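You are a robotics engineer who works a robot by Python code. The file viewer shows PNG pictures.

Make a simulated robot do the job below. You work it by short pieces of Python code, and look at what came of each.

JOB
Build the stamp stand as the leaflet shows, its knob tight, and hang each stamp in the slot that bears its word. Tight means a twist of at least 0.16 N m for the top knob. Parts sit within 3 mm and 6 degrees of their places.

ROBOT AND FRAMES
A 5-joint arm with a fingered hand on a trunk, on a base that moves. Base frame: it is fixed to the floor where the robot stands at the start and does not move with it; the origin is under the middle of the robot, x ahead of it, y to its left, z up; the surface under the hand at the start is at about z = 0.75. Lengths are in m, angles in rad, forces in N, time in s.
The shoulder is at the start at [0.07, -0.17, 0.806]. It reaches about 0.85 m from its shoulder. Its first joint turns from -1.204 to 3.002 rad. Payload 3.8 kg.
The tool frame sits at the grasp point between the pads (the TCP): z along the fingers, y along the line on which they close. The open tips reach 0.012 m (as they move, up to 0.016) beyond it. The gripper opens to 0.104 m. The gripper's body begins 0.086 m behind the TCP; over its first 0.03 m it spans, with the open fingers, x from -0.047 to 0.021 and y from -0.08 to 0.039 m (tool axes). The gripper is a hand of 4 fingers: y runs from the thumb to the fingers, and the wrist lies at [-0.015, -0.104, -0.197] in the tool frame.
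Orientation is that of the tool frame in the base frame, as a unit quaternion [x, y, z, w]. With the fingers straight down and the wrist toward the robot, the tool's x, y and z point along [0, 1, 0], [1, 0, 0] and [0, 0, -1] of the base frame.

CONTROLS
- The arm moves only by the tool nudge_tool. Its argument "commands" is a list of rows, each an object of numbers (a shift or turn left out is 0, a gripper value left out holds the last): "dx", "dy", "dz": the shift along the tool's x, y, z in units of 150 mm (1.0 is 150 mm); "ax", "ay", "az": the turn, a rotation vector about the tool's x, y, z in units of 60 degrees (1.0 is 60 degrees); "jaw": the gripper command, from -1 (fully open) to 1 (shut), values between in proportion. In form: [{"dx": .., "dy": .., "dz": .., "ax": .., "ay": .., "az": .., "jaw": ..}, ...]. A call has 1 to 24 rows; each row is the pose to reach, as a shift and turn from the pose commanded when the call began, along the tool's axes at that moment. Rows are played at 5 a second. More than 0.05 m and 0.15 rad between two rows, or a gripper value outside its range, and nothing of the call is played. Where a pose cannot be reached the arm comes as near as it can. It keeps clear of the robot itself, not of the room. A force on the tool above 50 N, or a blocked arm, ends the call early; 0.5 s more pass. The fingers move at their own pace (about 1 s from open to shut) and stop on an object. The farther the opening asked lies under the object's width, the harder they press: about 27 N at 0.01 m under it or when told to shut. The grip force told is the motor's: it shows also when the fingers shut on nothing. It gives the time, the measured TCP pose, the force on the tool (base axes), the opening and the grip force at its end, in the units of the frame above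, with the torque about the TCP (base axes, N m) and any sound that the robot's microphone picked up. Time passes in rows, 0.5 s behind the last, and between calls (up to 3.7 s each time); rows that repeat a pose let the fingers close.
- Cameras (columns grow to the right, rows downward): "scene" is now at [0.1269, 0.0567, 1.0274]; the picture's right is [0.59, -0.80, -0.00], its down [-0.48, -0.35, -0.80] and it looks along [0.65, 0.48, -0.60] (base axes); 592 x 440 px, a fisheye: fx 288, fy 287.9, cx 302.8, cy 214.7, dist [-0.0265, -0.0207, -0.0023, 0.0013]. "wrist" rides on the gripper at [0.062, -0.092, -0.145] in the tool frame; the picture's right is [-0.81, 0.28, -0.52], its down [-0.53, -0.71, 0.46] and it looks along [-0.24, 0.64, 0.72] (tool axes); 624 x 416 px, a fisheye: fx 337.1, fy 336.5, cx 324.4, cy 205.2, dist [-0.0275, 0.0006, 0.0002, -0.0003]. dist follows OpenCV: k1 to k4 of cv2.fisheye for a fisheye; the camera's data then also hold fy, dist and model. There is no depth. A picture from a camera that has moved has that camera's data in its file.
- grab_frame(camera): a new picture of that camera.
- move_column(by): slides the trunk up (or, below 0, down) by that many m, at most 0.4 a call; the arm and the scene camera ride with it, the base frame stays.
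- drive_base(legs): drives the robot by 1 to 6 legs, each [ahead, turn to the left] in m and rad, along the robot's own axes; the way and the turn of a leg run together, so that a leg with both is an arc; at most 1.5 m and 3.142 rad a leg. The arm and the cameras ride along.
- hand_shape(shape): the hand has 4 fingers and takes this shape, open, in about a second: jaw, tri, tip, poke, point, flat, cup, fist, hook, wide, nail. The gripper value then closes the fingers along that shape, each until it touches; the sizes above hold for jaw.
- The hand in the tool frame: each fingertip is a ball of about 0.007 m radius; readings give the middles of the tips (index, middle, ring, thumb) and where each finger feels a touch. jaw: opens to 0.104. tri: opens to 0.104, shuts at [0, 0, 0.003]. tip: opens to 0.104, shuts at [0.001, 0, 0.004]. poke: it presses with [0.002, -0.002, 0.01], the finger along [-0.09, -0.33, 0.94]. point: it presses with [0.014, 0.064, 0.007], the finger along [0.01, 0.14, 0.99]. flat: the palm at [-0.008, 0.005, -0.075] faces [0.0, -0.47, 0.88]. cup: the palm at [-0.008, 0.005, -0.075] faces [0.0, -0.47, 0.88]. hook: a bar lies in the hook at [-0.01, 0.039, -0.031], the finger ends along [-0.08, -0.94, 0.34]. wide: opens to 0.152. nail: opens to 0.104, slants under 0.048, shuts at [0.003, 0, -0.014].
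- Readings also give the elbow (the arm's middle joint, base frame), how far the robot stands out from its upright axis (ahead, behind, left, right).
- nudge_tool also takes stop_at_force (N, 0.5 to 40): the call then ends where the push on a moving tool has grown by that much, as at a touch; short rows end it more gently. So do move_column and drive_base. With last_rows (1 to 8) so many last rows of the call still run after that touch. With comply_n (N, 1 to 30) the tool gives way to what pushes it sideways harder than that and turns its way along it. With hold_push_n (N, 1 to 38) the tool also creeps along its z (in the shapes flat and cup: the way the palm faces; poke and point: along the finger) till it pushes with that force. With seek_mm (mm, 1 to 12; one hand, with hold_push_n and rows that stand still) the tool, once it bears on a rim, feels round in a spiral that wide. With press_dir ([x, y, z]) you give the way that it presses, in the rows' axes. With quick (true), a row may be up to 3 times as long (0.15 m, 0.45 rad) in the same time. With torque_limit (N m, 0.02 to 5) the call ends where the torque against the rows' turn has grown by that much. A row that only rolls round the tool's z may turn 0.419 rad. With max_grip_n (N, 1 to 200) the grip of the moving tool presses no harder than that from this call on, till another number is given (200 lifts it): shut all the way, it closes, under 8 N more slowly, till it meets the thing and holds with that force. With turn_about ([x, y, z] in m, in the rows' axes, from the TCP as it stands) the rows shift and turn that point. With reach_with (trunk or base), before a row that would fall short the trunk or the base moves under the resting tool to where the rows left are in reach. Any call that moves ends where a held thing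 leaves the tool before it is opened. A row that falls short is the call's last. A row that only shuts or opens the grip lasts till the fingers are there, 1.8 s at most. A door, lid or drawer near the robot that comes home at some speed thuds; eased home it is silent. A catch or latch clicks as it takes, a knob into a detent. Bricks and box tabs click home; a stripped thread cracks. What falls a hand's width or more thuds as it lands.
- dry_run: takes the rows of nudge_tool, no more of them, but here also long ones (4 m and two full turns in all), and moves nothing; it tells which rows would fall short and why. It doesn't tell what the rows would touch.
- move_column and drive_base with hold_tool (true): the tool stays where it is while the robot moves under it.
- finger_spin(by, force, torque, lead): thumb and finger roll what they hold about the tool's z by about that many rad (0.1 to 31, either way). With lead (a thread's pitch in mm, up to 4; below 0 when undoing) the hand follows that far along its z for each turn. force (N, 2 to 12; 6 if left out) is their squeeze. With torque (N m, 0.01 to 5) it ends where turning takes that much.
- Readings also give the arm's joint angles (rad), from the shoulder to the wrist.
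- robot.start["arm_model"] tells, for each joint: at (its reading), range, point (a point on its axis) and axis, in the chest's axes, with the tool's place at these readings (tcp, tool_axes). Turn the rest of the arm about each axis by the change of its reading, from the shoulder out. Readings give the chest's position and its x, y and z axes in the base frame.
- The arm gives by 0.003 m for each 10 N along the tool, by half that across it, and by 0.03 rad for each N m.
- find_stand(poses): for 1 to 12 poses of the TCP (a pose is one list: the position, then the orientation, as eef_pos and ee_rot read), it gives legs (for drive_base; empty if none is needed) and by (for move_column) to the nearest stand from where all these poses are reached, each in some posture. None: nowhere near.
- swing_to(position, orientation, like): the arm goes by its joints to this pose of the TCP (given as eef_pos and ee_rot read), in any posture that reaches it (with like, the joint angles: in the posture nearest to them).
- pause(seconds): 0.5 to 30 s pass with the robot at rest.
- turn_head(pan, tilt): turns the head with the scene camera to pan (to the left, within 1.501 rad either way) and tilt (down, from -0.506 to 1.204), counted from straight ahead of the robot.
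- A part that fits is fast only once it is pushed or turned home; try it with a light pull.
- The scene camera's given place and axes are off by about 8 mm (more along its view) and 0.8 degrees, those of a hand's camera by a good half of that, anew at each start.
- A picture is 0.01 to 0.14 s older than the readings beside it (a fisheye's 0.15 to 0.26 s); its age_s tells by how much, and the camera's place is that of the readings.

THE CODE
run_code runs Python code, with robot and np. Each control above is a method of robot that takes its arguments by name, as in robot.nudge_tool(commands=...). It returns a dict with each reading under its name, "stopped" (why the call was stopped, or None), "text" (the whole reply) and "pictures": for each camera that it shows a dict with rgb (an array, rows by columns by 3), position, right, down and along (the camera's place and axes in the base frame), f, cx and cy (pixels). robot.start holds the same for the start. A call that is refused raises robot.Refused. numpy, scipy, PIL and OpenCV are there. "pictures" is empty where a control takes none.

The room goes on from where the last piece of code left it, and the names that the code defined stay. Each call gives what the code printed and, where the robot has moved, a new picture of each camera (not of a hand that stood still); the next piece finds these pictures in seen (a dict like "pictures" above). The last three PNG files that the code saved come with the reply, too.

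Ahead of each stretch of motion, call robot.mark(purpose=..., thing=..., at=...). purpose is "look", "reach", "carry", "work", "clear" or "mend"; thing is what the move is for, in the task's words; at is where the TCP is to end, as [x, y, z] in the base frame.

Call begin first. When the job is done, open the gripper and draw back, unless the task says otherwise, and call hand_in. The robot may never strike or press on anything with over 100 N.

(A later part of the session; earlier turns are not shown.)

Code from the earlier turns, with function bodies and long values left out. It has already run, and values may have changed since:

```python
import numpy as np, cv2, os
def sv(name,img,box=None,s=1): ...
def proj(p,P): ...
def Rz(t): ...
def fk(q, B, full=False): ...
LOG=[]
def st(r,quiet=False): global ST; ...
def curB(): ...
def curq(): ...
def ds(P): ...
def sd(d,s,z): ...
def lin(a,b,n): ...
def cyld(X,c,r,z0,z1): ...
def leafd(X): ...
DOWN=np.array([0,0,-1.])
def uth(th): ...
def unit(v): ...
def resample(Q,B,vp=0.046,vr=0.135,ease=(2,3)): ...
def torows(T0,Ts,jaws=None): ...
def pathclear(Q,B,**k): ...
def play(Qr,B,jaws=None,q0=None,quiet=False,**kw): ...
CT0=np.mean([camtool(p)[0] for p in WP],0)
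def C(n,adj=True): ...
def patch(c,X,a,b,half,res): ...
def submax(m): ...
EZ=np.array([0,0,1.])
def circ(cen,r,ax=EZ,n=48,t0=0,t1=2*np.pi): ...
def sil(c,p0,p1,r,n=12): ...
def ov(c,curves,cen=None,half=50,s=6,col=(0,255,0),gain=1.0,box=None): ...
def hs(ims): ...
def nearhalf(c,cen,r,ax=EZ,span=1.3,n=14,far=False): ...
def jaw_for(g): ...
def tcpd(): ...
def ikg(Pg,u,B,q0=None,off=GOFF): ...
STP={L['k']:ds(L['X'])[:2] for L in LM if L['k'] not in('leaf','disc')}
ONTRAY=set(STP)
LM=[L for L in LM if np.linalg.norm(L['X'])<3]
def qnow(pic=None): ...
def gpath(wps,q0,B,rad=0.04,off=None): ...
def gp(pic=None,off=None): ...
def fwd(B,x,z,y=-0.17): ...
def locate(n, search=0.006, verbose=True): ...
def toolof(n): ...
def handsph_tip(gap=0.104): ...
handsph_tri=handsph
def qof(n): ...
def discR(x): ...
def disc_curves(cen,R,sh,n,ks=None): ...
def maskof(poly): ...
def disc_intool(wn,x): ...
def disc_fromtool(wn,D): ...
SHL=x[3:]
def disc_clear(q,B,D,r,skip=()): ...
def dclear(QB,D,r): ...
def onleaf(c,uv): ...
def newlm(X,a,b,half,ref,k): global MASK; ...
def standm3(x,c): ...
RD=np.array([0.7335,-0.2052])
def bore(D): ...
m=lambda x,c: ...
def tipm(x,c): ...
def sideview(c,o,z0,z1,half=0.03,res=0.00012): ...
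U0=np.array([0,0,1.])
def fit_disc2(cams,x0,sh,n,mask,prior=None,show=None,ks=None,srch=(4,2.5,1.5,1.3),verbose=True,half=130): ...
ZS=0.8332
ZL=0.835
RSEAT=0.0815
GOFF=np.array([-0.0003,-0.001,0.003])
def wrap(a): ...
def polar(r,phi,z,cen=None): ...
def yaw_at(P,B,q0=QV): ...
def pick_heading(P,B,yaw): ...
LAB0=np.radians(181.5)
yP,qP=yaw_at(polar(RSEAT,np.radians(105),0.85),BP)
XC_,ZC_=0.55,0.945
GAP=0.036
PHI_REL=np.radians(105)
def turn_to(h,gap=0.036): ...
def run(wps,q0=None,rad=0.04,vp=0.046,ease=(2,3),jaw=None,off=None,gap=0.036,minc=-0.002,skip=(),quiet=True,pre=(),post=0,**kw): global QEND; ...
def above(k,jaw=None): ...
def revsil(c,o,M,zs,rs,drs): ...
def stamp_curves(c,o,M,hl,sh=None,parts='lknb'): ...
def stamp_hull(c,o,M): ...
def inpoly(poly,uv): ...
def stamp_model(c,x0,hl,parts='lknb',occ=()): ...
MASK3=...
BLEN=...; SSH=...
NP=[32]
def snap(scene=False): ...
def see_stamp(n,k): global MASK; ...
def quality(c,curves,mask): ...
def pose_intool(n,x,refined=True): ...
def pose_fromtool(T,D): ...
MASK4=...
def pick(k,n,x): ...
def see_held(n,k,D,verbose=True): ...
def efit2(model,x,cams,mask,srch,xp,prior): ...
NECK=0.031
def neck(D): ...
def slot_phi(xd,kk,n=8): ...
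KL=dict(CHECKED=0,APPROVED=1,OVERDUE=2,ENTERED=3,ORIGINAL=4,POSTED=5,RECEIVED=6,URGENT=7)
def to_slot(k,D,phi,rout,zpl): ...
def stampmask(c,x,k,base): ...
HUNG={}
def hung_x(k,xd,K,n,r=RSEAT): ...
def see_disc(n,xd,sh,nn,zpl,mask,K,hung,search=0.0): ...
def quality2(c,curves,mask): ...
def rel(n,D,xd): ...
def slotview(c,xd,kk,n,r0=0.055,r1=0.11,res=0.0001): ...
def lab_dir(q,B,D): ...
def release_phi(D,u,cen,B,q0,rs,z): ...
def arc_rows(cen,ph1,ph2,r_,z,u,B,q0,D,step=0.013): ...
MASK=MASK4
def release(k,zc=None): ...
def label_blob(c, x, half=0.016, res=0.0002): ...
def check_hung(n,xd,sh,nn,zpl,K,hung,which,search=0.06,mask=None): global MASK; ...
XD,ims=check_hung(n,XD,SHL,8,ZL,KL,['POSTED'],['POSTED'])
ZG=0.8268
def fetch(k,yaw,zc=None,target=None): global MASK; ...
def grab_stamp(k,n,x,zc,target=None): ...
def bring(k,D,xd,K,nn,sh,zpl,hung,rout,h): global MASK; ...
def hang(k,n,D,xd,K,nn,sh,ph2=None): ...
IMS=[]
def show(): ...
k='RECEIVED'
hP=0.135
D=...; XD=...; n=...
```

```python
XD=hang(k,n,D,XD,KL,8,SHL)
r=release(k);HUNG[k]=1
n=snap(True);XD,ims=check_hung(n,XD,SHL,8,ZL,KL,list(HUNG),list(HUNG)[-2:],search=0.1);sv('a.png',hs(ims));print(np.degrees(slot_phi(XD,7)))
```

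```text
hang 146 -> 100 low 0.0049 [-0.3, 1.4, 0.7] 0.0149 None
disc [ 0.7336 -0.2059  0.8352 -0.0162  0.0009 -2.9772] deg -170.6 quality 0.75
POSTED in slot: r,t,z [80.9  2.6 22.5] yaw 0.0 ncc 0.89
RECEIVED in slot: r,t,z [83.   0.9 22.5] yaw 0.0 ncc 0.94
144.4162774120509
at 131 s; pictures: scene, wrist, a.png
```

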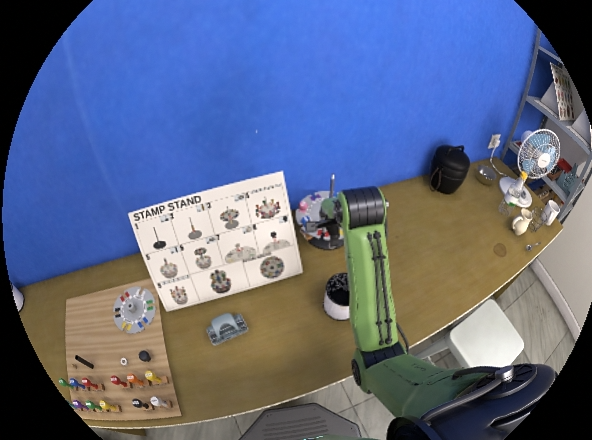

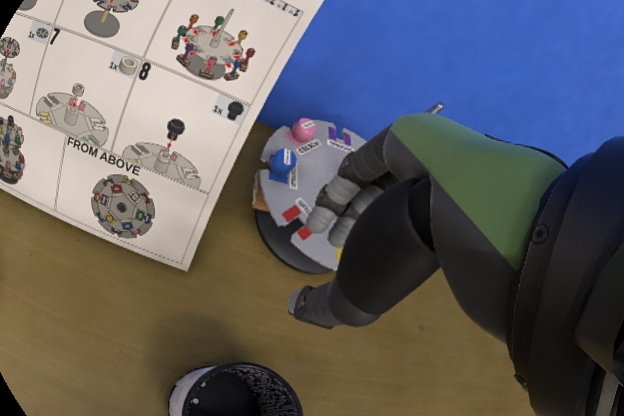

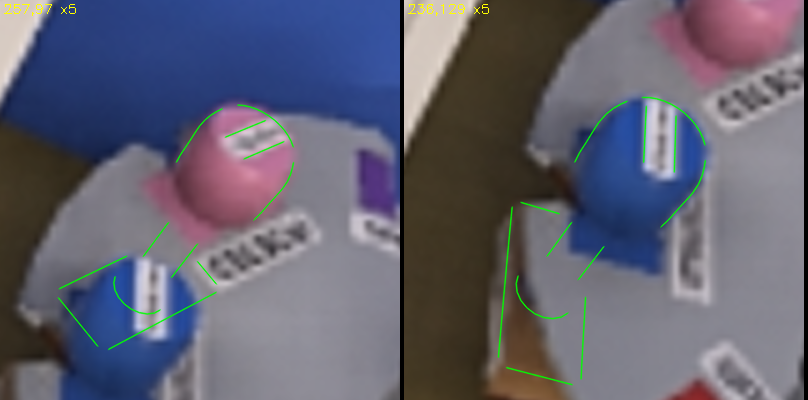

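```python
GRIP=7
def grab_stamp(k,n,x,zc,target=None):
    B=curB();q0=qof(n);G=sd(x[0],x[1],ZG);ONTRAY.discard(k)
    for L in LM:
        if L['k']==k:L['gone']=True
    Q=gpath([(G+0.014*EZ,U0),(G,U0)],q0,B,rad=0.005);Q1=resample(Q,B,vp=0.012,ease=(1,2));qg=Q1[-1]
    P,R=fk(qg,B);D=(R.T@(sd(*x[:3])-P),R.T@discR(x[3:6]))
    Q=gpath([(G+0.085*EZ,U0),(fwd(B,XC_,zc),U0)],qg,B,rad=0.04);Q2=resample(Q,B,ease=(3,3))
    r=play(np.vstack([Q1,qg,qg]),B,[None]*(len(Q1)+1)+[1.0],q0=q0,max_grip_n=GRIP,quiet=True);print('grip',r['finger_gap'],r['finger_force'],r['ft_force'],r['clock'])
    assert not r['stopped'] and 0.011<r['finger_gap']<0.026
    robot.mark(purpose='carry',thing='stamp '+k,at=[float(v) for v in (polar(RSEAT,PHI_REL,0.855) if target is None else target)])
    r=play(Q2,B,q0=qg,quiet=True);print('lift',r['finger_gap'],r['finger_force'],r['stopped'])
    assert not r['stopped'] and 0.011<r['finger_gap']<0.026
    n=snap();xh_,D,im2,ql=see_held(n,k,D);IMS.append(im2);assert ql>0.6
    return D
def see_held(n,k,D,verbose=True):
    c=C(n);T=toolof(n);best=None;lab=D[1][:,0].copy();lab[2]=0;lab=unit(lab);M0=np.stack([lab,np.cross(-EZ,lab),-EZ],1)
    for D0 in [D]+[(np.array([0,0.0003,z]),M0) for z in(-0.004,-0.0065,-0.009,-0.0115)]:
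        x=pose_fromtool(T,D0);xg=pose_fromtool(T,(np.array([0,0.0003,D0[0][2]]),M0))
        for s in((3.5,2.5),(2,1.3)):
            md=stamp_model(c,x,BLEN[k]);x=efit2(md,x,[c],MASK4,s,xg,[0.0005,0.0005,0.004,0.08,0.08,0.2])
        md=stamp_model(c,x,BLEN[k]);ql=quality(c,md(x,c),MASK4)
        if best is None or ql>best[0]:best=(ql,x,md)
    ql,x,md=best;D2=pose_intool(n,x)
    if verbose:print(k,'held: top',(D2[0]*1e3).round(1),'axis',D2[1][:,2].round(3),'quality',ql)
    return x,D2,ov(c,md(x,c),sd(x[0],x[1],x[2]-0.025),half=55,s=4),ql
HTOP=0.0213
def hung_x(k,xd,K,n,r=None):
    r=(0.082 if n==8 else RSU) if r is None else r
    M=discR(xd[3:]);t=2*np.pi*K[k]/n;p=sd(*xd[:3])+M@np.array([r*np.cos(t),r*np.sin(t),HTOP]);return np.r_[ds(p),xd[3],xd[4],xd[5]+t]
def cycleL(k,rel_phi=None):
    global XD,D,n
    try:
        D=fetch(k,LAB0-(PHI_REL if rel_phi is None else rel_phi)+yP)
        n,D,XD=bring(k,D,XD,KL,8,SHL,ZL,list(HUNG),0.119,hP)
        XD=hang(k,n,D,XD,KL,8,SHL)
        release(k);HUNG[k]=1
        n=snap(True);XD,ims=check_hung(n,XD,SHL,8,ZL,KL,list(HUNG),list(HUNG)[-2:],search=0.1);IMS.append(ims[-1]);print('next slot',np.degrees(slot_phi(XD,(KL[k]+1)%8)).round(1),'t',ST['clock'])
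    finally:show()
cycleL('URGENT')
```

```text
URGENT on tray [0.3841 0.6141 3.1748] moved [-0.  -0.4] quality 0.9
grip 0.0167 5.7 [-0.6, -0.1, 0.7] 139.7
lift 0.0178 4.5 None
URGENT held: top [-0.2  0.5 -6.1] axis [-0.017  0.01  -1.   ] quality 0.82
URGENT held: top [ 0.7  0.5 -6.8] axis [-0.012  0.021 -1.   ] quality 0.8
disc [ 0.7336 -0.2061  0.8356 -0.0227  0.004  -2.9745] deg -170.4 quality 0.73
neck r 0.1215 phi 144.0 dz 0.0011 slot 144.6
hang 145 -> 99 low 0.0068 [-0.2, 1.4, 0.1] 0.0171 None
disc [ 0.7336 -0.2061  0.8351 -0.0137  0.0374 -3.8064] deg -218.1 quality 0.66
RECEIVED in slot: r,t,z [82.1  0.2 21.3] yaw 0.0 ncc 0.92
URGENT in slot: r,t,z [81.9  0.2 21.3] yaw 2.0 ncc 0.95
next slot 141.9 t 153.4
at 153 s; pictures: scene, wrist, a.png
```

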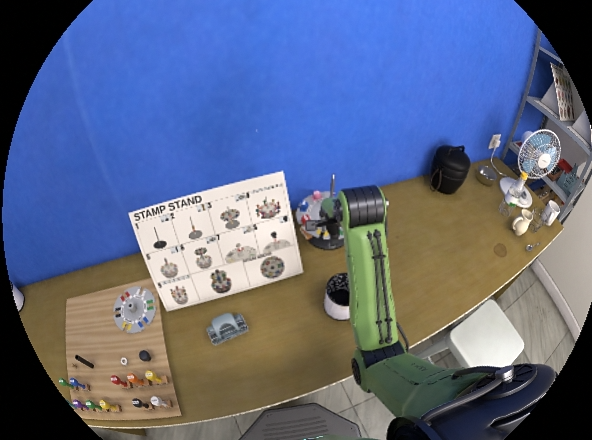

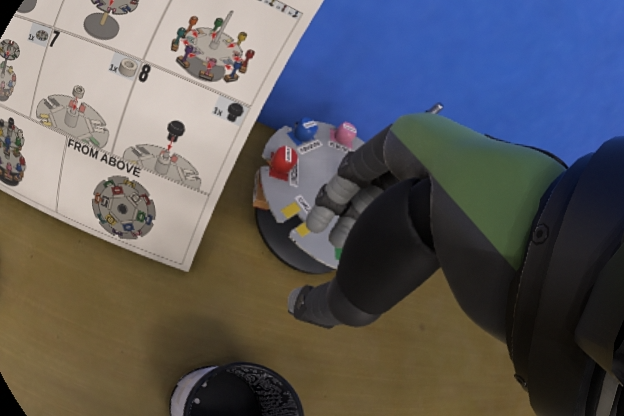

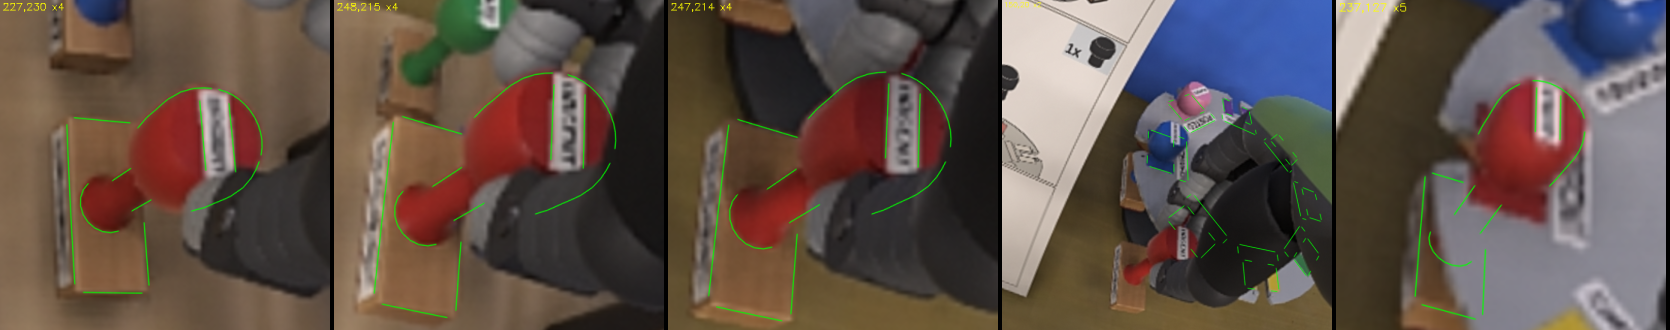

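```python
def platez(xd,r_,ph):
    nz=discR(xd[3:])[:,2];v=sd(r_*np.cos(ph),r_*np.sin(ph),0);return xd[2]-(nz@v)/nz[2]
def hang(k,n,D,xd,K,nn,sh,ph2=None):
    B=curB();q0=qof(n);u=fk(q0,B)[1].T@DOWN;ph1=slot_phi(xd,K[k],nn);rs=(sh[0]+sh[1])/2;z=platez(xd,rs,ph1)+0.0005;cen=xd[:2]
    if ph2 is None:ph2=release_phi(D,u,cen,B,q0,rs,z)
    depth=GOFF[2]-D[0][2];low=min(0.0068,0.0005+NECK-depth-0.0125)
    r0=rel(n,D,xd)[0];rr=[r for r in rs+np.array([0.031,0.024,0.017,0.010,0.005,0.0027]) if r<r0-0.002]
    Qr=[ikg(polar(r_,ph1,z,cen),u,B,q0,neck(D)) for r_ in rr]
    if abs(ph2-ph1)>0.03:Qr+=arc_rows(cen,ph1,ph2,rs+0.0025,z,u,B,q0,D)
    Qr=np.array(Qr+[ikg(polar(rs+dr,ph2,z-dd,cen),u,B,q0,neck(D)) for dr,dd in((0.0005,low/2),(-0.0002,low))]);cl=pathclear(Qr,B,gap=0.018,skip=('discL','discU'));assert min(list(cl.values())+[1])>0.004,cl
    r=play(Qr,B,q0=q0,quiet=True);print('hang %.0f -> %.0f'%tuple(np.degrees([ph1,ph2])),'z',round(z,4),'low',round(low,4),r['ft_force'],r['finger_gap'],r['stopped'])
    assert not r['stopped'] and np.linalg.norm(r['ft_force'])<7
    xd=xd.copy();t=ph2-ph1;xd[5]+=t;xd[3:5]=Rz(t)[:2,:2]@xd[3:5];return xd
def see_disc(n,xd,sh,nn,zpl,mask,K,hung,search=0.0):
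    c=C(n);best=None
    for dy in (np.arange(-search,search+1e-9,0.02) if search else [0]):
      for tl in ((0,0),xd[3:5]):
        x=np.r_[RD,zpl,tl,xd[5]+dy];m=mask.copy()
        for kk in hung:m=stampmask(c,hung_x(kk,x,K,nn),kk,m)
        ql=quality2(c,disc_curves(sd(*x[:3]),discR(x[3:]),sh,nn),m)
        if best is None or ql>best[0]:best=(ql,x,m)
    _,x,m=best;md=lambda x,c:disc_curves(sd(*x[:3]),discR(x[3:]),sh,nn)
    x=efit2(md,x,[c],m,(3,2,1.3,1.3),x,[0.0008,0.0008,0.0006,0.03,0.03,0.2]);ql=quality(c,md(x,c),m)
    print('disc',x,'deg',np.degrees(x[5]).round(1),'quality',ql);return x,ov(c,md(x,c),box=(200,70,470,340),s=2),ql
def bring(k,D,xd,K,nn,sh,zpl,hung,rout,h):
    global MASK
    turn_to(h,0.02);ph=slot_phi(xd,K[k],nn);r=to_slot(k,D,ph,rout,platez(xd,rout-0.03,ph));assert not r['stopped']
    n=snap();MASK=MASK4;locate(n,verbose=False);xs_,D2,im2,ql=see_held(n,k,D);IMS.append(im2)
    if ql>0.6:D=D2
    x2,im3,qd=see_disc(n,xd,sh,nn,zpl,stampmask(C(n),xs_,k,MASK4),K,hung,search=0.06);IMS.append(im3)
    r_,ph,dz=rel(n,D,x2);print('neck r %.4f phi %.1f dz %.4f slot %.1f'%(r_,np.degrees(ph),dz,np.degrees(slot_phi(x2,K[k],nn))))
    assert qd>0.55 and abs(wrap(x2[5]-xd[5]))<0.06
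    return n,D,x2
PHI_REL=np.radians(108)
cycleL('CHECKED')
```

```text
CHECKED on tray [0.3901 0.3906 3.17  ] moved [0.1 0.6] quality 0.79
grip 0.0169 5.4 [0.2, 0.1, 0.6] 161.2
lift 0.017 6.8 None
CHECKED held: top [-0.8  0.1 -5.8] axis [-0.062  0.022 -0.998] quality 0.63
CHECKED held: top [-0.7 -0.1 -6.1] axis [-0.039  0.007 -0.999] quality 0.75
disc [ 0.7334 -0.2062  0.8359 -0.0181  0.0342 -3.8013] deg -217.8 quality 1.0
neck r 0.1208 phi 140.9 dz 0.0014 slot 142.2
hang 142 -> 105 z 0.8377 low 0.0068 [-0.8, 1.9, 0.7] 0.0159 None
disc [ 0.7339 -0.2059  0.8351 -0.0121  0.0198 -4.4554] deg -255.3 quality 0.66
URGENT in slot: r,t,z [81.3  0.4 21.3] yaw 2.0 ncc 0.93
CHECKED in slot: r,t,z [82.  -0.3 21.3] yaw -1.0 ncc 0.91
next slot 149.7 t 174.3
at 174 s; pictures: scene, wrist, a.png
```

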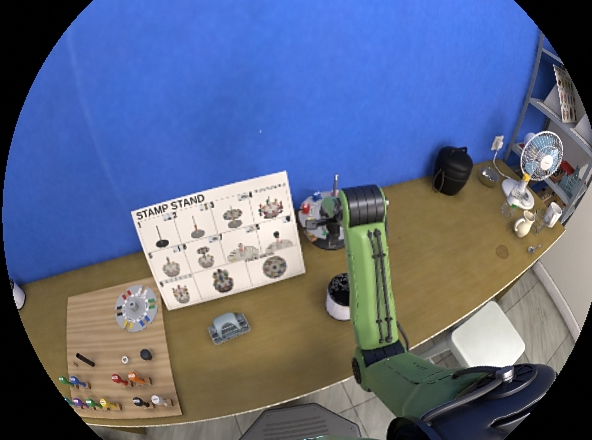

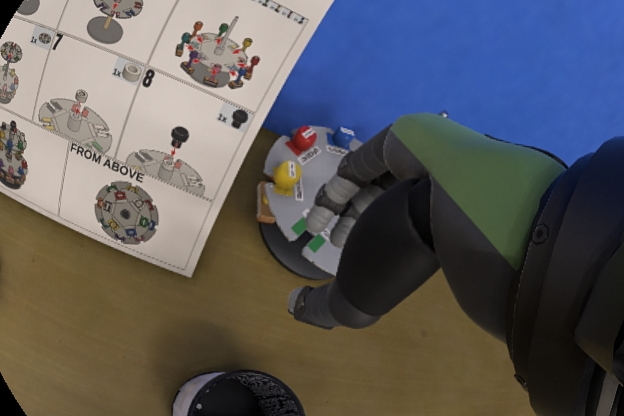

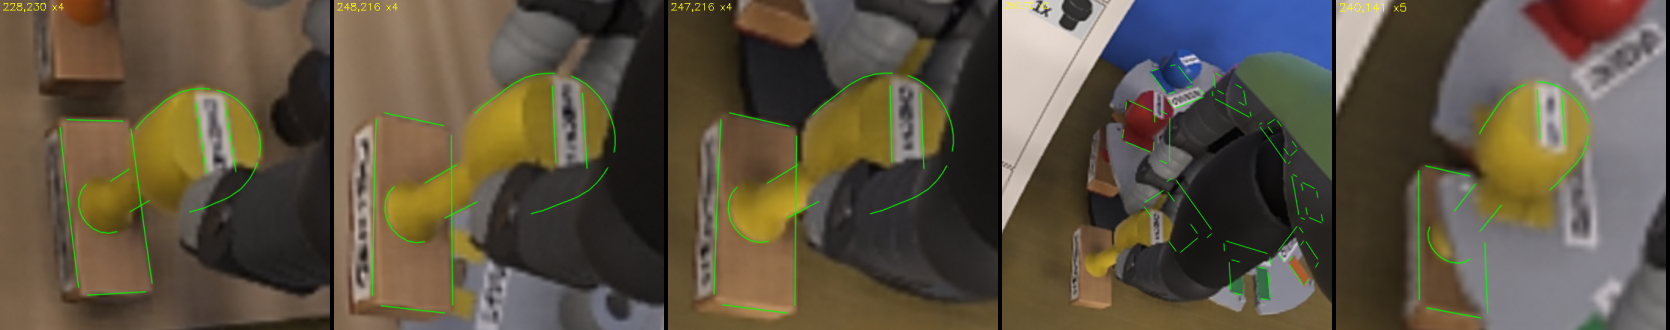

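```python
PHI_REL=np.radians(106)
cycleL('APPROVED')
```

```text
APPROVED on tray [0.316  0.6133 3.1774] moved [-0.   0.8] quality 0.71
grip 0.0155 5.2 [0.2, 0.4, 0.2] 182.7
lift 0.0145 6.6 None
APPROVED held: top [ 0.5  0.8 -5. ] axis [-0.048  0.027 -0.998] quality 0.56
Traceback (most recent call last):
  File "code73", line 3, in <module>
    cycleL('APPROVED')
    ~~~~~~^^^^^^^^^^^^
  File "code71", line 35, in cycleL
    D=fetch(k,LAB0-(PHI_REL if rel_phi is None else rel_phi)+yP)
  File "code69", line 11, in fetch
    return grab_stamp(k,n,x,zc,target)
  File "code71", line 15, in grab_stamp
    n=snap();xh_,D,im2,ql=see_held(n,k,D);IMS.append(im2);assert ql>0.6
                                                                 ^^^^^^
AssertionError
at 185 s; pictures: scene, wrist, a.png
```

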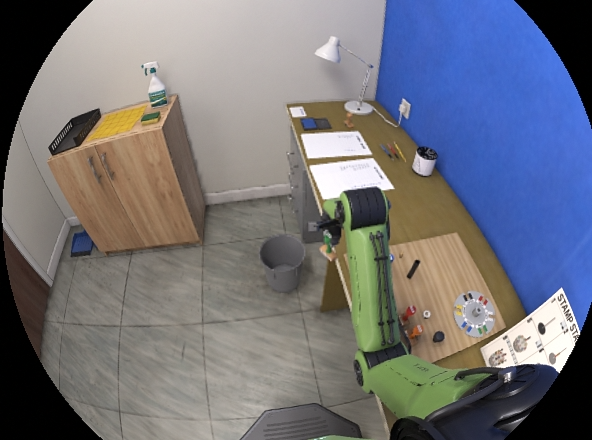

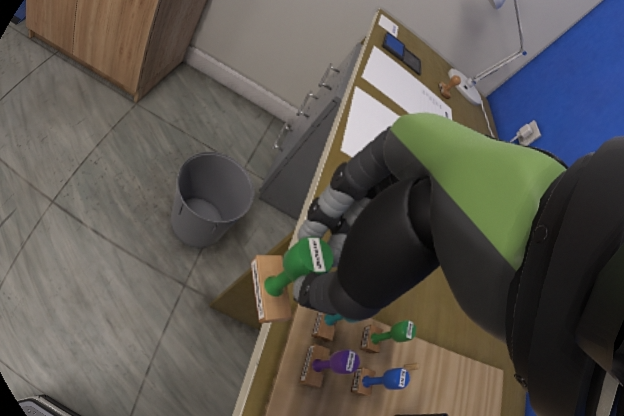

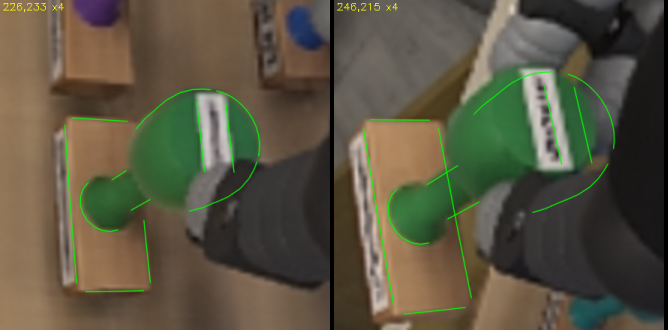

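```python
print(ST['touch'],ST['fingertips'],LOG[-2]['touch'],LOG[-2]['fingertips'])
def see_held(n,k,D,verbose=True):
    c=C(n);T=toolof(n);best=None;lab=D[1][:,0].copy();lab[2]=0;lab=unit(lab)
    def mkM(l):return np.stack([l,np.cross(-EZ,l),-EZ],1)
    M0=mkM(lab);starts=[D]+[(np.array([0,0.0003,z]),M0) for z in(-0.004,-0.0065,-0.009,-0.0115)]
    def tryall(starts,pxy,best):
        for D0 in starts:
            x=pose_fromtool(T,D0);xg=pose_fromtool(T,(np.array([D0[0][0] if pxy>0.001 else 0,0.0003,D0[0][2]]),M0))
            for s in((3.5,2.5),(2,1.3)):
                md=stamp_model(c,x,BLEN[k]);x=efit2(md,x,[c],MASK4,s,xg,[pxy,pxy,0.003,0.08,0.08,0.3])
            md=stamp_model(c,x,BLEN[k]);ql=quality(c,md(x,c),MASK4)
            if best is None or ql>best[0]:best=(ql,x,md)
        return best
    best=tryall(starts,0.0005,None)
    if best[0]<0.72:
        l2=pose_intool(n,best[1])[1][:,0].copy();l2[2]=0;M2=mkM(unit(l2))
        b2=tryall([(np.array([xx,0.0003,z]),M2) for xx in(-0.003,0.002,0.004) for z in(-0.003,-0.006)],0.0011,None)
        if b2[0]>best[0]+0.04:best=b2
    ql,x,md=best;D2=pose_intool(n,x)
    if verbose:print(k,'held: top',(D2[0]*1e3).round(1),'axis',D2[1][:,2].round(3),'label',np.degrees(np.arctan2(D2[1][1,0],D2[1][0,0])).round(1),'quality',ql)
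    return x,D2,ov(c,md(x,c),sd(x[0],x[1],x[2]-0.025),half=55,s=4),ql
k='APPROVED';n='W%d'%(NP[0]-1);D=pose_intool(n,np.r_[ds(gp())+[0,0,0.007],0,0,LAB0+0.45]);D=(D[0],Rz(0)@np.stack([unit([1,-0.3,0]),np.cross(-EZ,unit([1,-0.3,0])),-EZ],1))
xh_,D,im2,ql=see_held(n,k,D);sv('a.png',im2,None,1.5)
```

```text
[[0.0075, 0.0094, 0.0051], [-0.0043, 0.0062, 0.0022], None, [0.0023, -0.0129, 0.0033]] [[0.0102, 0.0141, 0.0051], [-0.0081, 0.0101, 0.003], [-0.0255, -0.0045, -0.0661], [-0.0002, -0.0179, 0.0032]] [[0.008, 0.009, 0.0046], [-0.0041, 0.0054, 0.0033], None, [0.0017, -0.0143, 0.003]] [[0.0093, 0.0146, 0.0049], [-0.0081, 0.0102, 0.0045], [-0.0247, -0.0069, -0.0567], [-0.0001, -0.0198, 0.0027]]
APPROVED held: top [ 4.7 -0.6 -4.8] axis [ 0.023  0.003 -1.   ] label -31.7 quality 0.79
at 185 s; pictures: a.png
```

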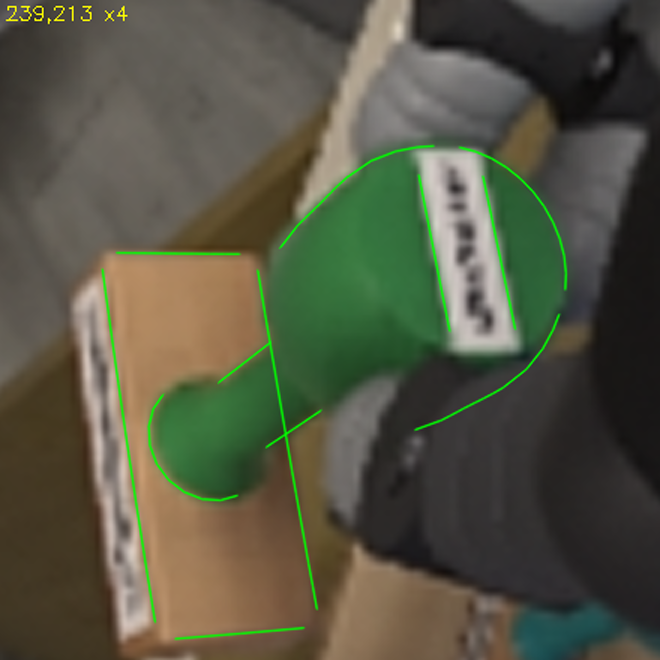

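```python
def finishL(k):
    global XD,D,n
    try:
        n,D,XD=bring(k,D,XD,KL,8,SHL,ZL,list(HUNG),0.119,hP)
        XD=hang(k,n,D,XD,KL,8,SHL)
        release(k);HUNG[k]=1
        n=snap(True);XD,ims=check_hung(n,XD,SHL,8,ZL,KL,list(HUNG),list(HUNG)[-2:],search=0.1);IMS.append(ims[-1]);print('next slot',np.degrees(slot_phi(XD,(KL[k]+1)%8)).round(1),'t',ST['clock'])
    finally:show()
IMS[:]=[];finishL('APPROVED')
```

```text
APPROVED held: top [ 5.  -0.4 -4.5] axis [-0.007  0.004 -1.   ] label -29.5 quality 0.7
disc [ 0.7326 -0.2052  0.8344 -0.0305  0.0329 -4.4714] deg -256.2 quality 0.71
neck r 0.1198 phi 146.4 dz 0.0006 slot 148.8
hang 149 -> 107 z 0.8359 low 0.0068 [-0.5, 1.0, 0.6] 0.0113 None
disc [ 0.7336 -0.2057  0.8352 -0.0034  0.0366 -5.1742] deg -296.5 quality 0.88
CHECKED in slot: r,t,z [81.6 -0.4 21.3] yaw 0.0 ncc 0.91
APPROVED in slot: r,t,z [82.8 -1.3 21.3] yaw -13.0 ncc 0.78
next slot 153.5 t 196.1
at 196 s; pictures: scene, wrist, a.png
```

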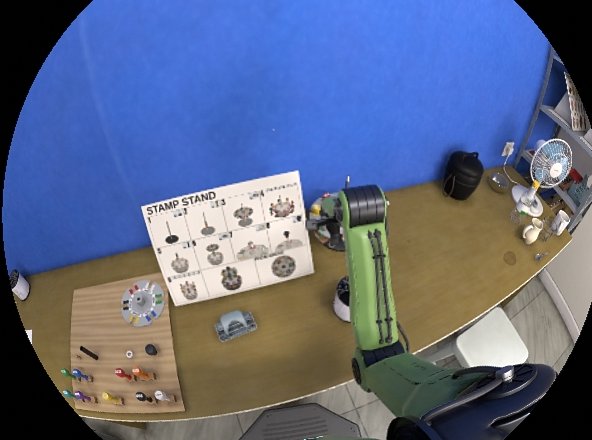

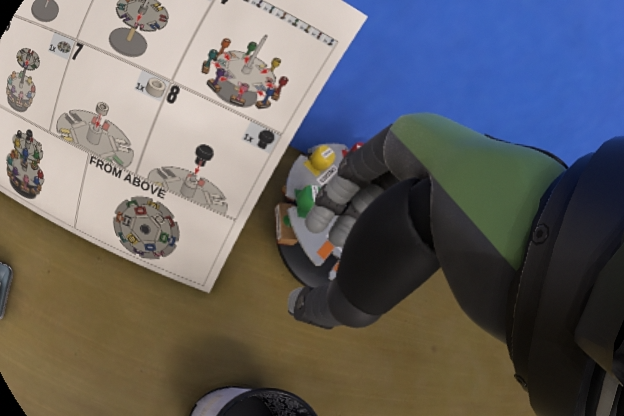

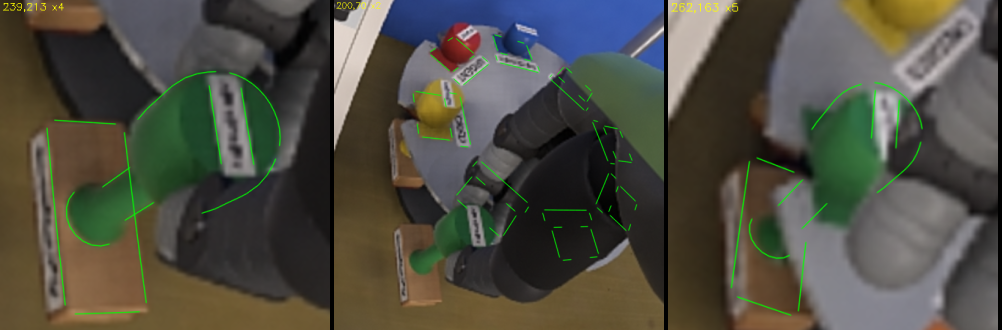

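```python
def block_fit(n,k,xd,K,nn,mask,rdisc,x0=None):
    c=C(n);xn=hung_x(k,xd,K,nn);best=None
    plate=proj(c,circ(sd(*xd[:3]),rdisc+0.001,discR(xd[3:])[:,2],60)).astype(np.float32)
    for dy in np.radians([-14,-7,0,7,14]):
      for dr in(0,0.002):
        x=xn.copy();x[5]+=dy;x[0]+=dr*np.cos(xn[5]);x[1]+=dr*np.sin(xn[5]);hl=BLEN[k]
        def curves(x):
            o,M=sd(*x[:3]),discR(x[3:6]);f=lambda a,b,m:lin(a,b,m)@M.T+o;hb=SSH[7];hw=SSH[8]
            return [f([hw,-hl+.002,-hb],[hw,hl-.002,-hb],22),f([-hw+.002,hl,-hb],[hw-.002,hl,-hb],9),f([-hw+.002,-hl,-hb],[hw-.002,-hl,-hb],9),f([-hw+.002,hl,-hb-.012],[hw-.002,hl,-hb-.012],9),f([hw,-hl+.002,-hb-.012],[hw,hl-.002,-hb-.012],14)]
        kp=[~inpoly(plate,proj(c,q)) for q in curves(x)];md=lambda x,c:[q[m] for q,m in zip(curves(x),kp) if m.sum()>1]
        x=efit2(md,x,[c],mask,(2.5,1.5,1.3),xn,[0.003,0.003,0.0005,0.003,0.003,0.4]);ql=quality(c,md(x,c),mask)
        if best is None or ql>best[0]:best=(ql,x,md)
    ql,x,md=best;print(k,'block yaw',np.degrees(wrap(x[5]-xn[5])).round(1),'shift',((x-xn)[:2]*1e3).round(1),'q',ql);return ov(c,md(x,c)+stamp_curves(c,sd(*xn[:3]),discR(xn[3:]),BLEN[k],parts='l'),sd(x[0],x[1],x[2]-0.035),half=40,s=10,gain=1.3)
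print(curB());sv('a.png',block_fit(n,'APPROVED',XD,KL,8,MASK3,0.102))
```

```text
[0.0138 0.1341 0.1944 1.2656]
APPROVED block yaw -1.6 shift [-0.3 -0.4] q 0.86
at 196 s; pictures: a.png
```

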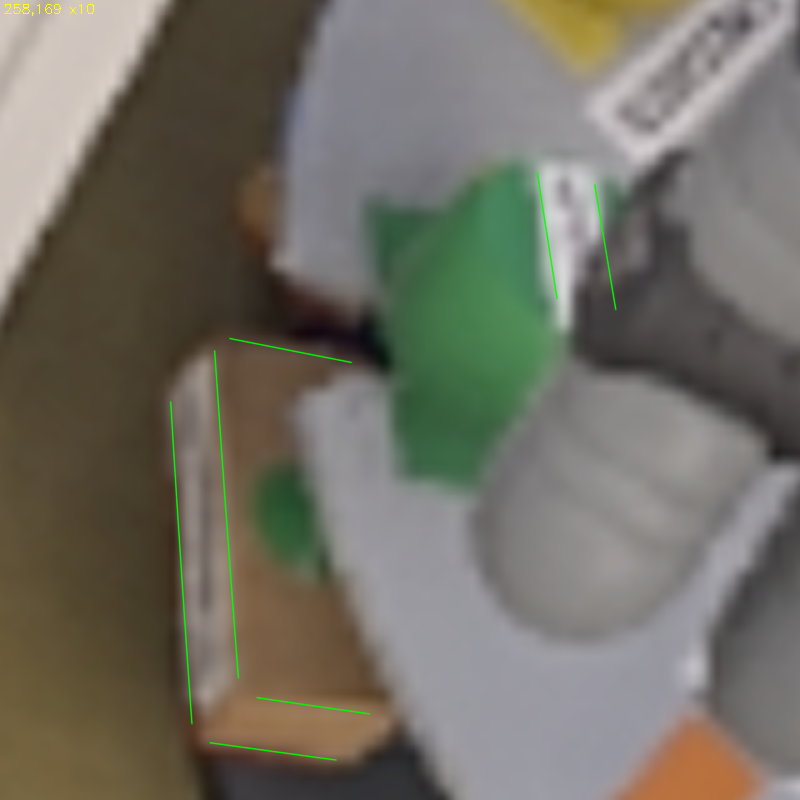

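```python
def grab_stamp(k,n,x,zc,target=None):
    B=curB();q0=qof(n);G=sd(x[0],x[1],ZG);ONTRAY.discard(k)
    for L in LM:
        if L['k']==k:L['gone']=True
    Q=gpath([(G+0.014*EZ,U0),(G,U0)],q0,B,rad=0.005);Q1=resample(Q,B,vp=0.012,ease=(1,2))
    r=play(Q1,B,q0=q0,quiet=True);assert not r['stopped']
    n=snap();x2,im=see_stamp(n,k);D=pose_intool(n,x2);e=D[0]-np.array([GOFF[0],GOFF[1],GOFF[2]-(ZS-ZG)])
    vr=unit(D[0]-CT0);e=e-0.6*vr*(e[2]/vr[2]);e[2]=0;print('top in tool',(D[0]*1e3).round(1),'off',(e*1e3).round(1))
    assert np.abs(e).max()<0.006
    q0=qof(n);P,R=fk(q0,B);G=P+R@GOFF;fix=abs(e[0])>0.0013 or abs(e[1])>0.003
    if fix:G=G+R@e
    qg=ikg(G,U0,B,q0);D=(np.array([0,0,-0.005]),D[1])
    yb=(Rz(B[2]).T@(G-np.r_[B[:2],0]))[1];yc=float(np.clip(yb,-0.235,-0.17));CP=fwd(B,np.sqrt(0.575**2-yc**2),zc,yc)
    Q=gpath([(G+0.085*EZ,U0),(CP,U0)],qg,B,rad=0.04);Q2=resample(Q,B,ease=(3,3));pre=[qg]*(3 if fix else 2)
    robot.mark(purpose='carry',thing='stamp '+k,at=[float(v) for v in (polar(RSEAT,PHI_REL,0.855) if target is None else target)])
    r=play(np.vstack(pre+[Q2]),B,[None]*(len(pre)-2)+[1.0]*(len(Q2)+2),q0=q0,max_grip_n=GRIP,quiet=True);print('lift',r['finger_gap'],r['finger_force'],r['stopped'])
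    assert not r['stopped'] and 0.011<r['finger_gap']<0.026
    n=snap();xh_,D,im2,ql=see_held(n,k,D);IMS.append(im2);assert ql>0.6
    return D
cycleL('OVERDUE')
```

```text
OVERDUE on tray [0.3874 0.4464 3.134 ] moved [-1.1  0.3] quality 0.65
OVERDUE on tray [0.3872 0.4464 3.1752] moved [-1.4  0.3] quality 0.71
top in tool [-2.5 -0.3 -5.5] off [-2.7  1.5  0. ]
lift 0.0172 7.1 None
OVERDUE held: top [ -1.2   0.2 -10.8] axis [ 0.006  0.008 -1.   ] label -25.4 quality 0.76
OVERDUE held: top [ -0.7   0.3 -11.9] axis [ 0.018  0.013 -1.   ] label -22.0 quality 0.58
disc [ 0.7336 -0.2063  0.8355 -0.0061  0.0222 -5.1751] deg -296.5 quality 0.79
neck r 0.1220 phi 152.1 dz 0.0031 slot 153.5
hang 153 -> 108 z 0.8375 low 0.0052 [-1.8, 2.3, 0.0] 0.0167 None
disc [ 0.7339 -0.206   0.8354  0.0066  0.0072 -6.0092] deg -344.3 quality 0.8
APPROVED in slot: r,t,z [82.   0.4 21.3] yaw -1.0 ncc 0.94
OVERDUE in slot: r,t,z [82.2  0.7 21.3] yaw -1.0 ncc 0.92
next slot 150.7 t 216.5
at 217 s; pictures: scene, wrist, a.png
```

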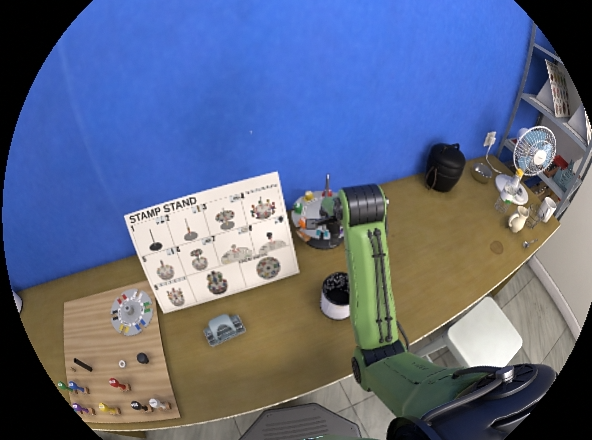

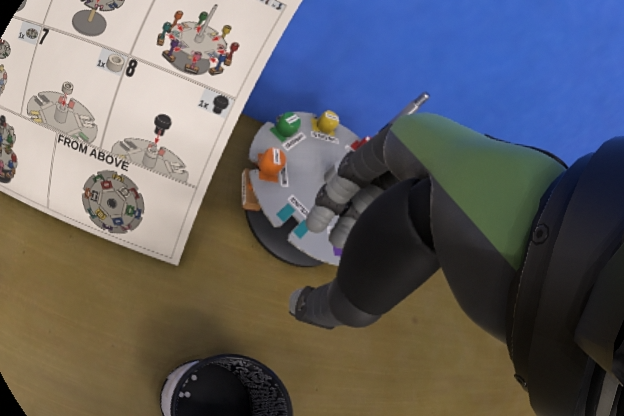

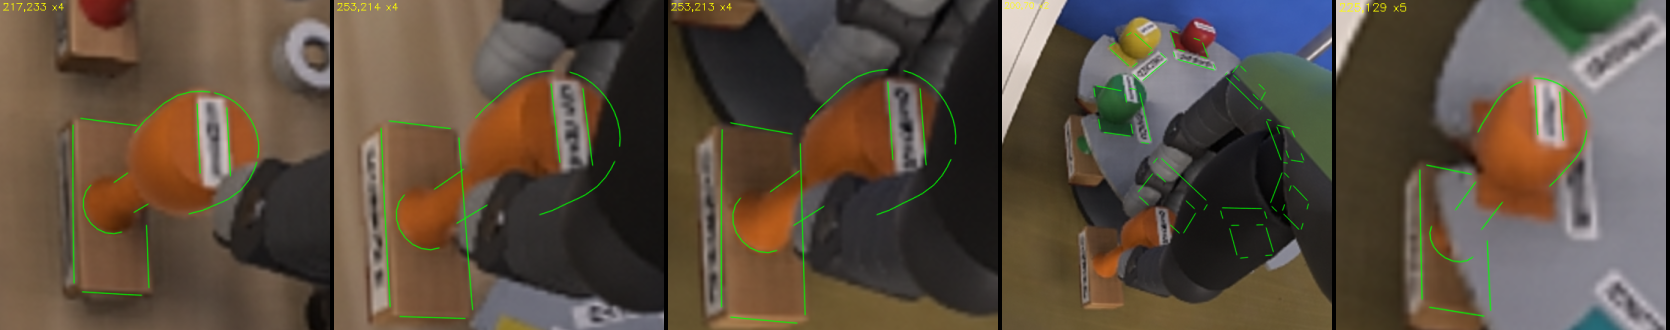

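```python
import re
def short(az):
    t=robot.dry_run(commands=[dict(az=float(az/(np.pi/3)))])['text'];m=re.search(r'short by ([\d.]+) m and ([\d.]+) rad',t);return (float(m.group(1)),float(m.group(2))) if m else None
print([(a,short(a)) for a in(-0.2,-0.15,-0.1,-0.07,-0.04,0.04,0.07,0.1,0.15,0.2)])
t=robot.dry_run(commands=[dict(dz=0.0)])['text'];print(t);P,R=tcpd();print(np.array([P+R@np.array(f) for f in ST['fingertips']]))
print(ST.get('joints allow a turn about the tool\'s z of'))
print(fk(QEND,curB())[0],P,QEND,curq())
```

```text
[(-0.2, (0.001, 0.209)), (-0.15, (0.001, 0.14)), (-0.1, (0.001, 0.105)), (-0.07, (0.001, 0.07)), (-0.04, None), (0.04, None), (0.07, None), (0.1, (0.002, 0.07)), (0.15, (0.002, 0.122)), (0.2, (0.002, 0.175))]
every row is in reach
fingertips at the last pose, as now bent (base frame): [[0.607, 0.041, 0.944], [0.608, 0.023, 0.944], [0.577, 0.005, 1.004], [0.556, 0.028, 0.945]]
[[0.6073 0.0408 0.9451]
 [0.6088 0.0222 0.9447]
 [0.5776 0.0052 1.0046]
 [0.557  0.0276 0.9467]]
[0.0, 0.0]
[0.5813 0.0325 0.948 ] [0.5829 0.0303 0.949 ] [ 0.3903  0.0359  1.9776 -1.7232  0.0558] [ 0.396  0.04   1.972 -1.723  0.054]
at 217 s; pictures: scene, wrist
```

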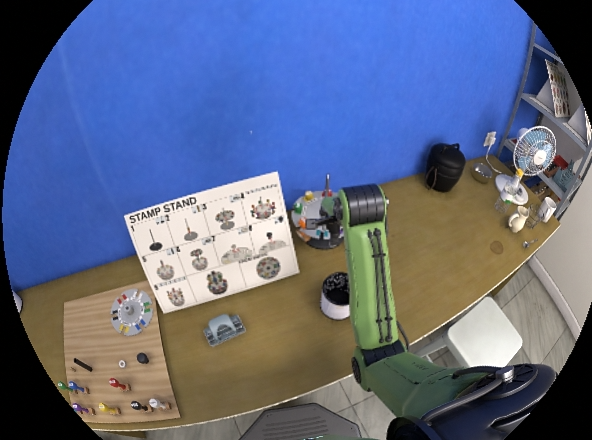

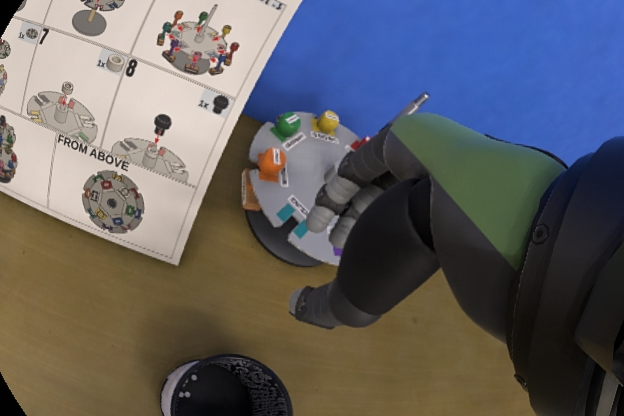

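```python
RES=[None]
def probe():
    P,R=tcpd();ax=R.T@EZ;th=[]
    def sh(a):
        v=ax*a/(np.pi/3);return 'would fall short' in robot.dry_run(commands=[dict(ax=float(v[0]),ay=float(v[1]),az=float(v[2]))])['text']
    for s in(1,-1):
        lo,hi=0.0,0.14
        if not sh(s*hi):return None
        for i in range(6):
            m=(lo+hi)/2
            if sh(s*m):hi=m
            else:lo=m
        th.append(s*(lo+hi)/2)
    d=(th[0]+th[1])/2;RES[0]=d if abs(d)<0.04 else None;return np.round(th,3)
def play(Qr,B,jaws=None,q0=None,quiet=False,**kw):
    q0=curq() if q0 is None else q0
    for i in range(0,len(Qr),24):
        P,R=fk(q0,B)
        if RES[0] is not None:R=Rz(-RES[0])@R;RES[0]=None
        rows=torows((P,R),[fk(q,B) for q in Qr[i:i+24]],None if jaws is None else jaws[i:i+24])
        r=st(robot.nudge_tool(commands=rows,**kw),quiet)
        q0=Qr[i:i+24][-1]
        if r['stopped']:print(r['stopped']);break
    return r
print(probe(),RES)
cycleL('ENTERED');print(probe(),RES)
```

```text
[ 0.051 -0.084] [-0.016406250000000004]
ENTERED on tray [0.313  0.7243 3.1557] moved [-0.  -0.4] quality 0.83
ENTERED on tray [0.313  0.7246 3.1796] moved [-0.  -0.1] quality 0.74
top in tool [ 2.3 -0.6 -4.6] off [2.3 0.8 0. ]
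lift 0.0151 6.5 None
ENTERED held: top [-3.8  0.9 -7.5] axis [-0.079  0.016 -0.997] label -20.7 quality 0.76
ENTERED held: top [-2.8  1.1 -0.4] axis [-0.004 -0.056 -0.998] label -18.2 quality 0.67
disc [ 0.7334 -0.2062  0.8352  0.0227 -0.0001 -6.0075] deg -344.2 quality 0.81
neck r 0.1172 phi 150.2 dz -0.0060 slot 150.8
hang 151 -> 102 z 0.8366 low 0.0068 [-0.9, -0.5, -0.3] 0.0156 None
disc [ 0.7339 -0.2054  0.8352  0.0194  0.0014 -6.8204] deg -390.8 quality 1.0
OVERDUE in slot: r,t,z [82.1  1.2 21.3] yaw 0.0 ncc 0.92
ENTERED in slot: r,t,z [82.2 -0.6 21.3] yaw 4.0 ncc 0.91
next slot 149.2 t 240.7
[ 0.06  -0.062] [-0.0010937499999999975]
at 241 s; pictures: scene, wrist, a.png
```

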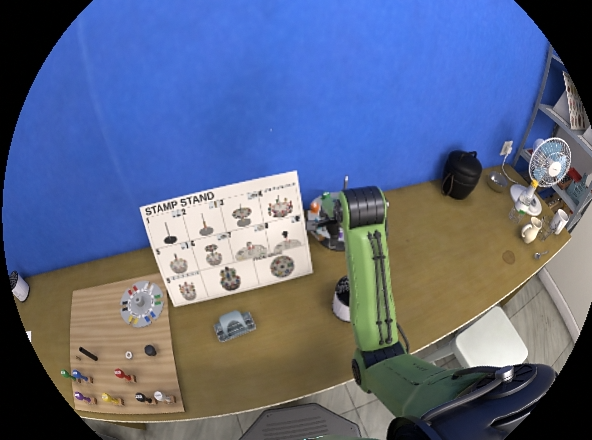

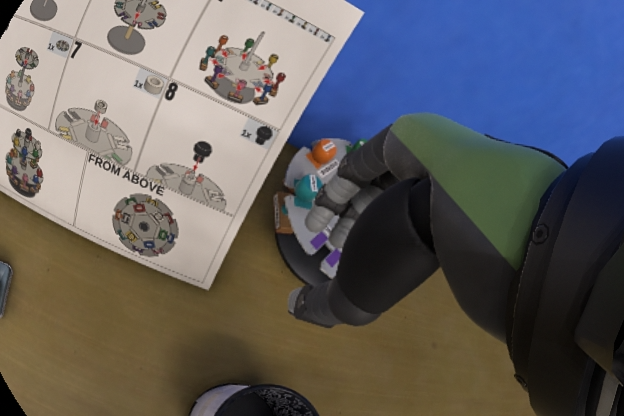

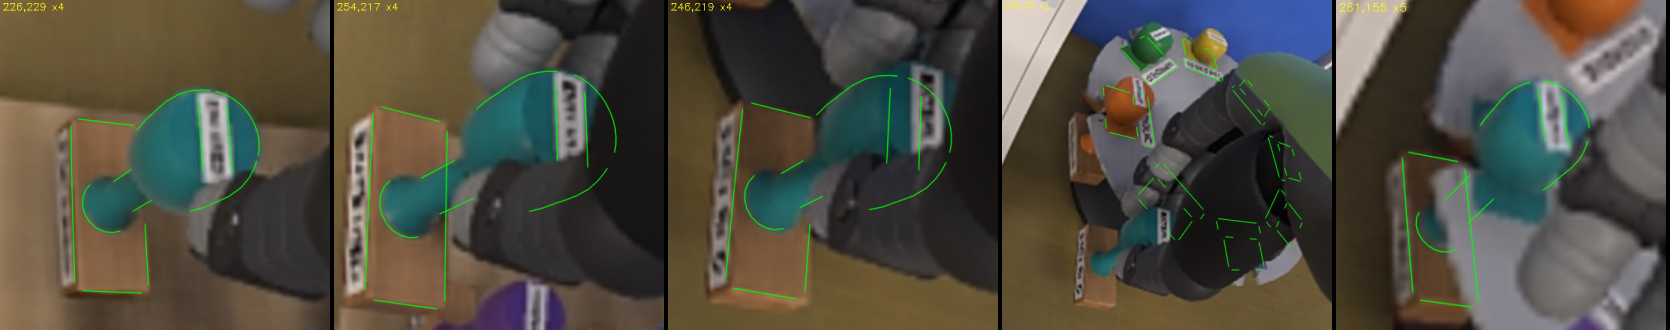

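```python
print(robot.grab_frame(camera='wrist').keys())
def knobm(x,c):
    o=sd(x[0],x[1],0);return sil(c,o+(x[3]+0.002)*EZ,o+(x[2]-0.004)*EZ,x[4],8)+[nearhalf(c,o+x[2]*EZ,x[4]-0.003,far=True,span=0.8,n=8),nearhalf(c,o+0.758*EZ,x[5],n=8)]
sv('a.png',hs([sideview(C(n),sd(0.4585,0.421,0),0.745,0.82,0.03,0.00014) for n in('S0','W5')]+[sideview(C('W7'),sd(0.4585,0.4945,0),0.745,0.82,0.03,0.00014)]))
RSU=0.060;ZU=0.940
UOB=dict(head=lambda X:cyld(X,RD,0.0168,0.992,1.012),hub=lambda X:cyld(X,RD,0.0125,0.94,0.992))
def upper_clear(th,phi,hs_,z=0.955,hd=0.135,gap=0.02,nb=(-60,),be=0):
    B=np.array([*curB()[:2],hd,curB()[3]]);u=unit(uth(th)+np.array([0,np.tan(np.radians(be)),0]));q=ikg(polar(RSU,np.radians(phi),z),u,B,np.array([0.8,0,1.3,-1.4,np.radians(th)*1.4]));P,R=fk(q,B);H=hs_(gap);X=ds(H[:,:3]@R.T+P)
    o={k:(f(X)-H[:,3]).min() for k,f in UOB.items()};o['leaf']=(leafd(X)-H[:,3]).min()
    for a in nb:o['nb']=min(o.get('nb',1),(cyld(X,ds(polar(RSU,np.radians(phi+a),0))[:2],0.012,0.94,0.9615)-H[:,3]).min())
    m=min(o,key=o.get);return '%3d%s'%(o[m]*1e3,m[:2])
for nm,hs_ in(('tri',handsph_tri),('tip',handsph_tip)):
    print(nm,'phi:',list(range(85,216,15)))
    for th in(-50,-40,-30,-20,-10,0,35,50):print('%4d'%th,' '.join(upper_clear(th,p,hs_) for p in range(85,216,15)))
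```

```text
dict_keys(['stopped', 'text', 'taken', 'pictures'])
tri phi: [85, 100, 115, 130, 145, 160, 175, 190, 205]
 -50  -4le   8le  17le  23nb  18nb  13nb   2nb  -2nb  -1nb
 -40  -5le   6le  18le  20nb  17nb  10nb   2nb   2nb   1he
 -30   0le   5le  18le  17nb  15nb   7nb   4nb   2he  -4he
 -20  13le  14le  17nb  16nb   9he   3he   1he  -4he  -9he
 -10  19he  14he  11he   2he  -2he  -1he  -4he  -8he  -9he
   0   7he   3he  -5he  -7he  -4he  -4he  -5he  -2he   6he
  35 -22he -12he  -5he   0he   9he  20he  23hu  28hu  26nb
  50 -18he  -4hu   1he  11he  20hu  23hu  26hu  29nb  25nb
tip phi: [85, 100, 115, 130, 145, 160, 175, 190, 205]
 -50  -3le   9le  19le  26nb  21nb  12nb   4nb   1nb   2nb
 -40  -4le   6le  20le  25nb  18nb  10nb   5nb   6nb   2he
 -30   2le   7le  19le  21nb  14nb   9nb   7he   2he  -4he
 -20  14le  16le  21he  16nb   9he   2he   0he  -4he -10he
 -10  18he  14he  10he   2he  -2he  -2he  -4he  -8he  -8he
   0   7he   3he  -5he  -7he  -6he  -4he  -4he   0he   9he
  35 -22he -13he  -4he   2he  13he  25he  30hu  30nb  26nb
  50 -17he  -4hu   4he  14he  23hu  27hu  32hu  29nb  25nb
at 241 s; pictures: a.png
```

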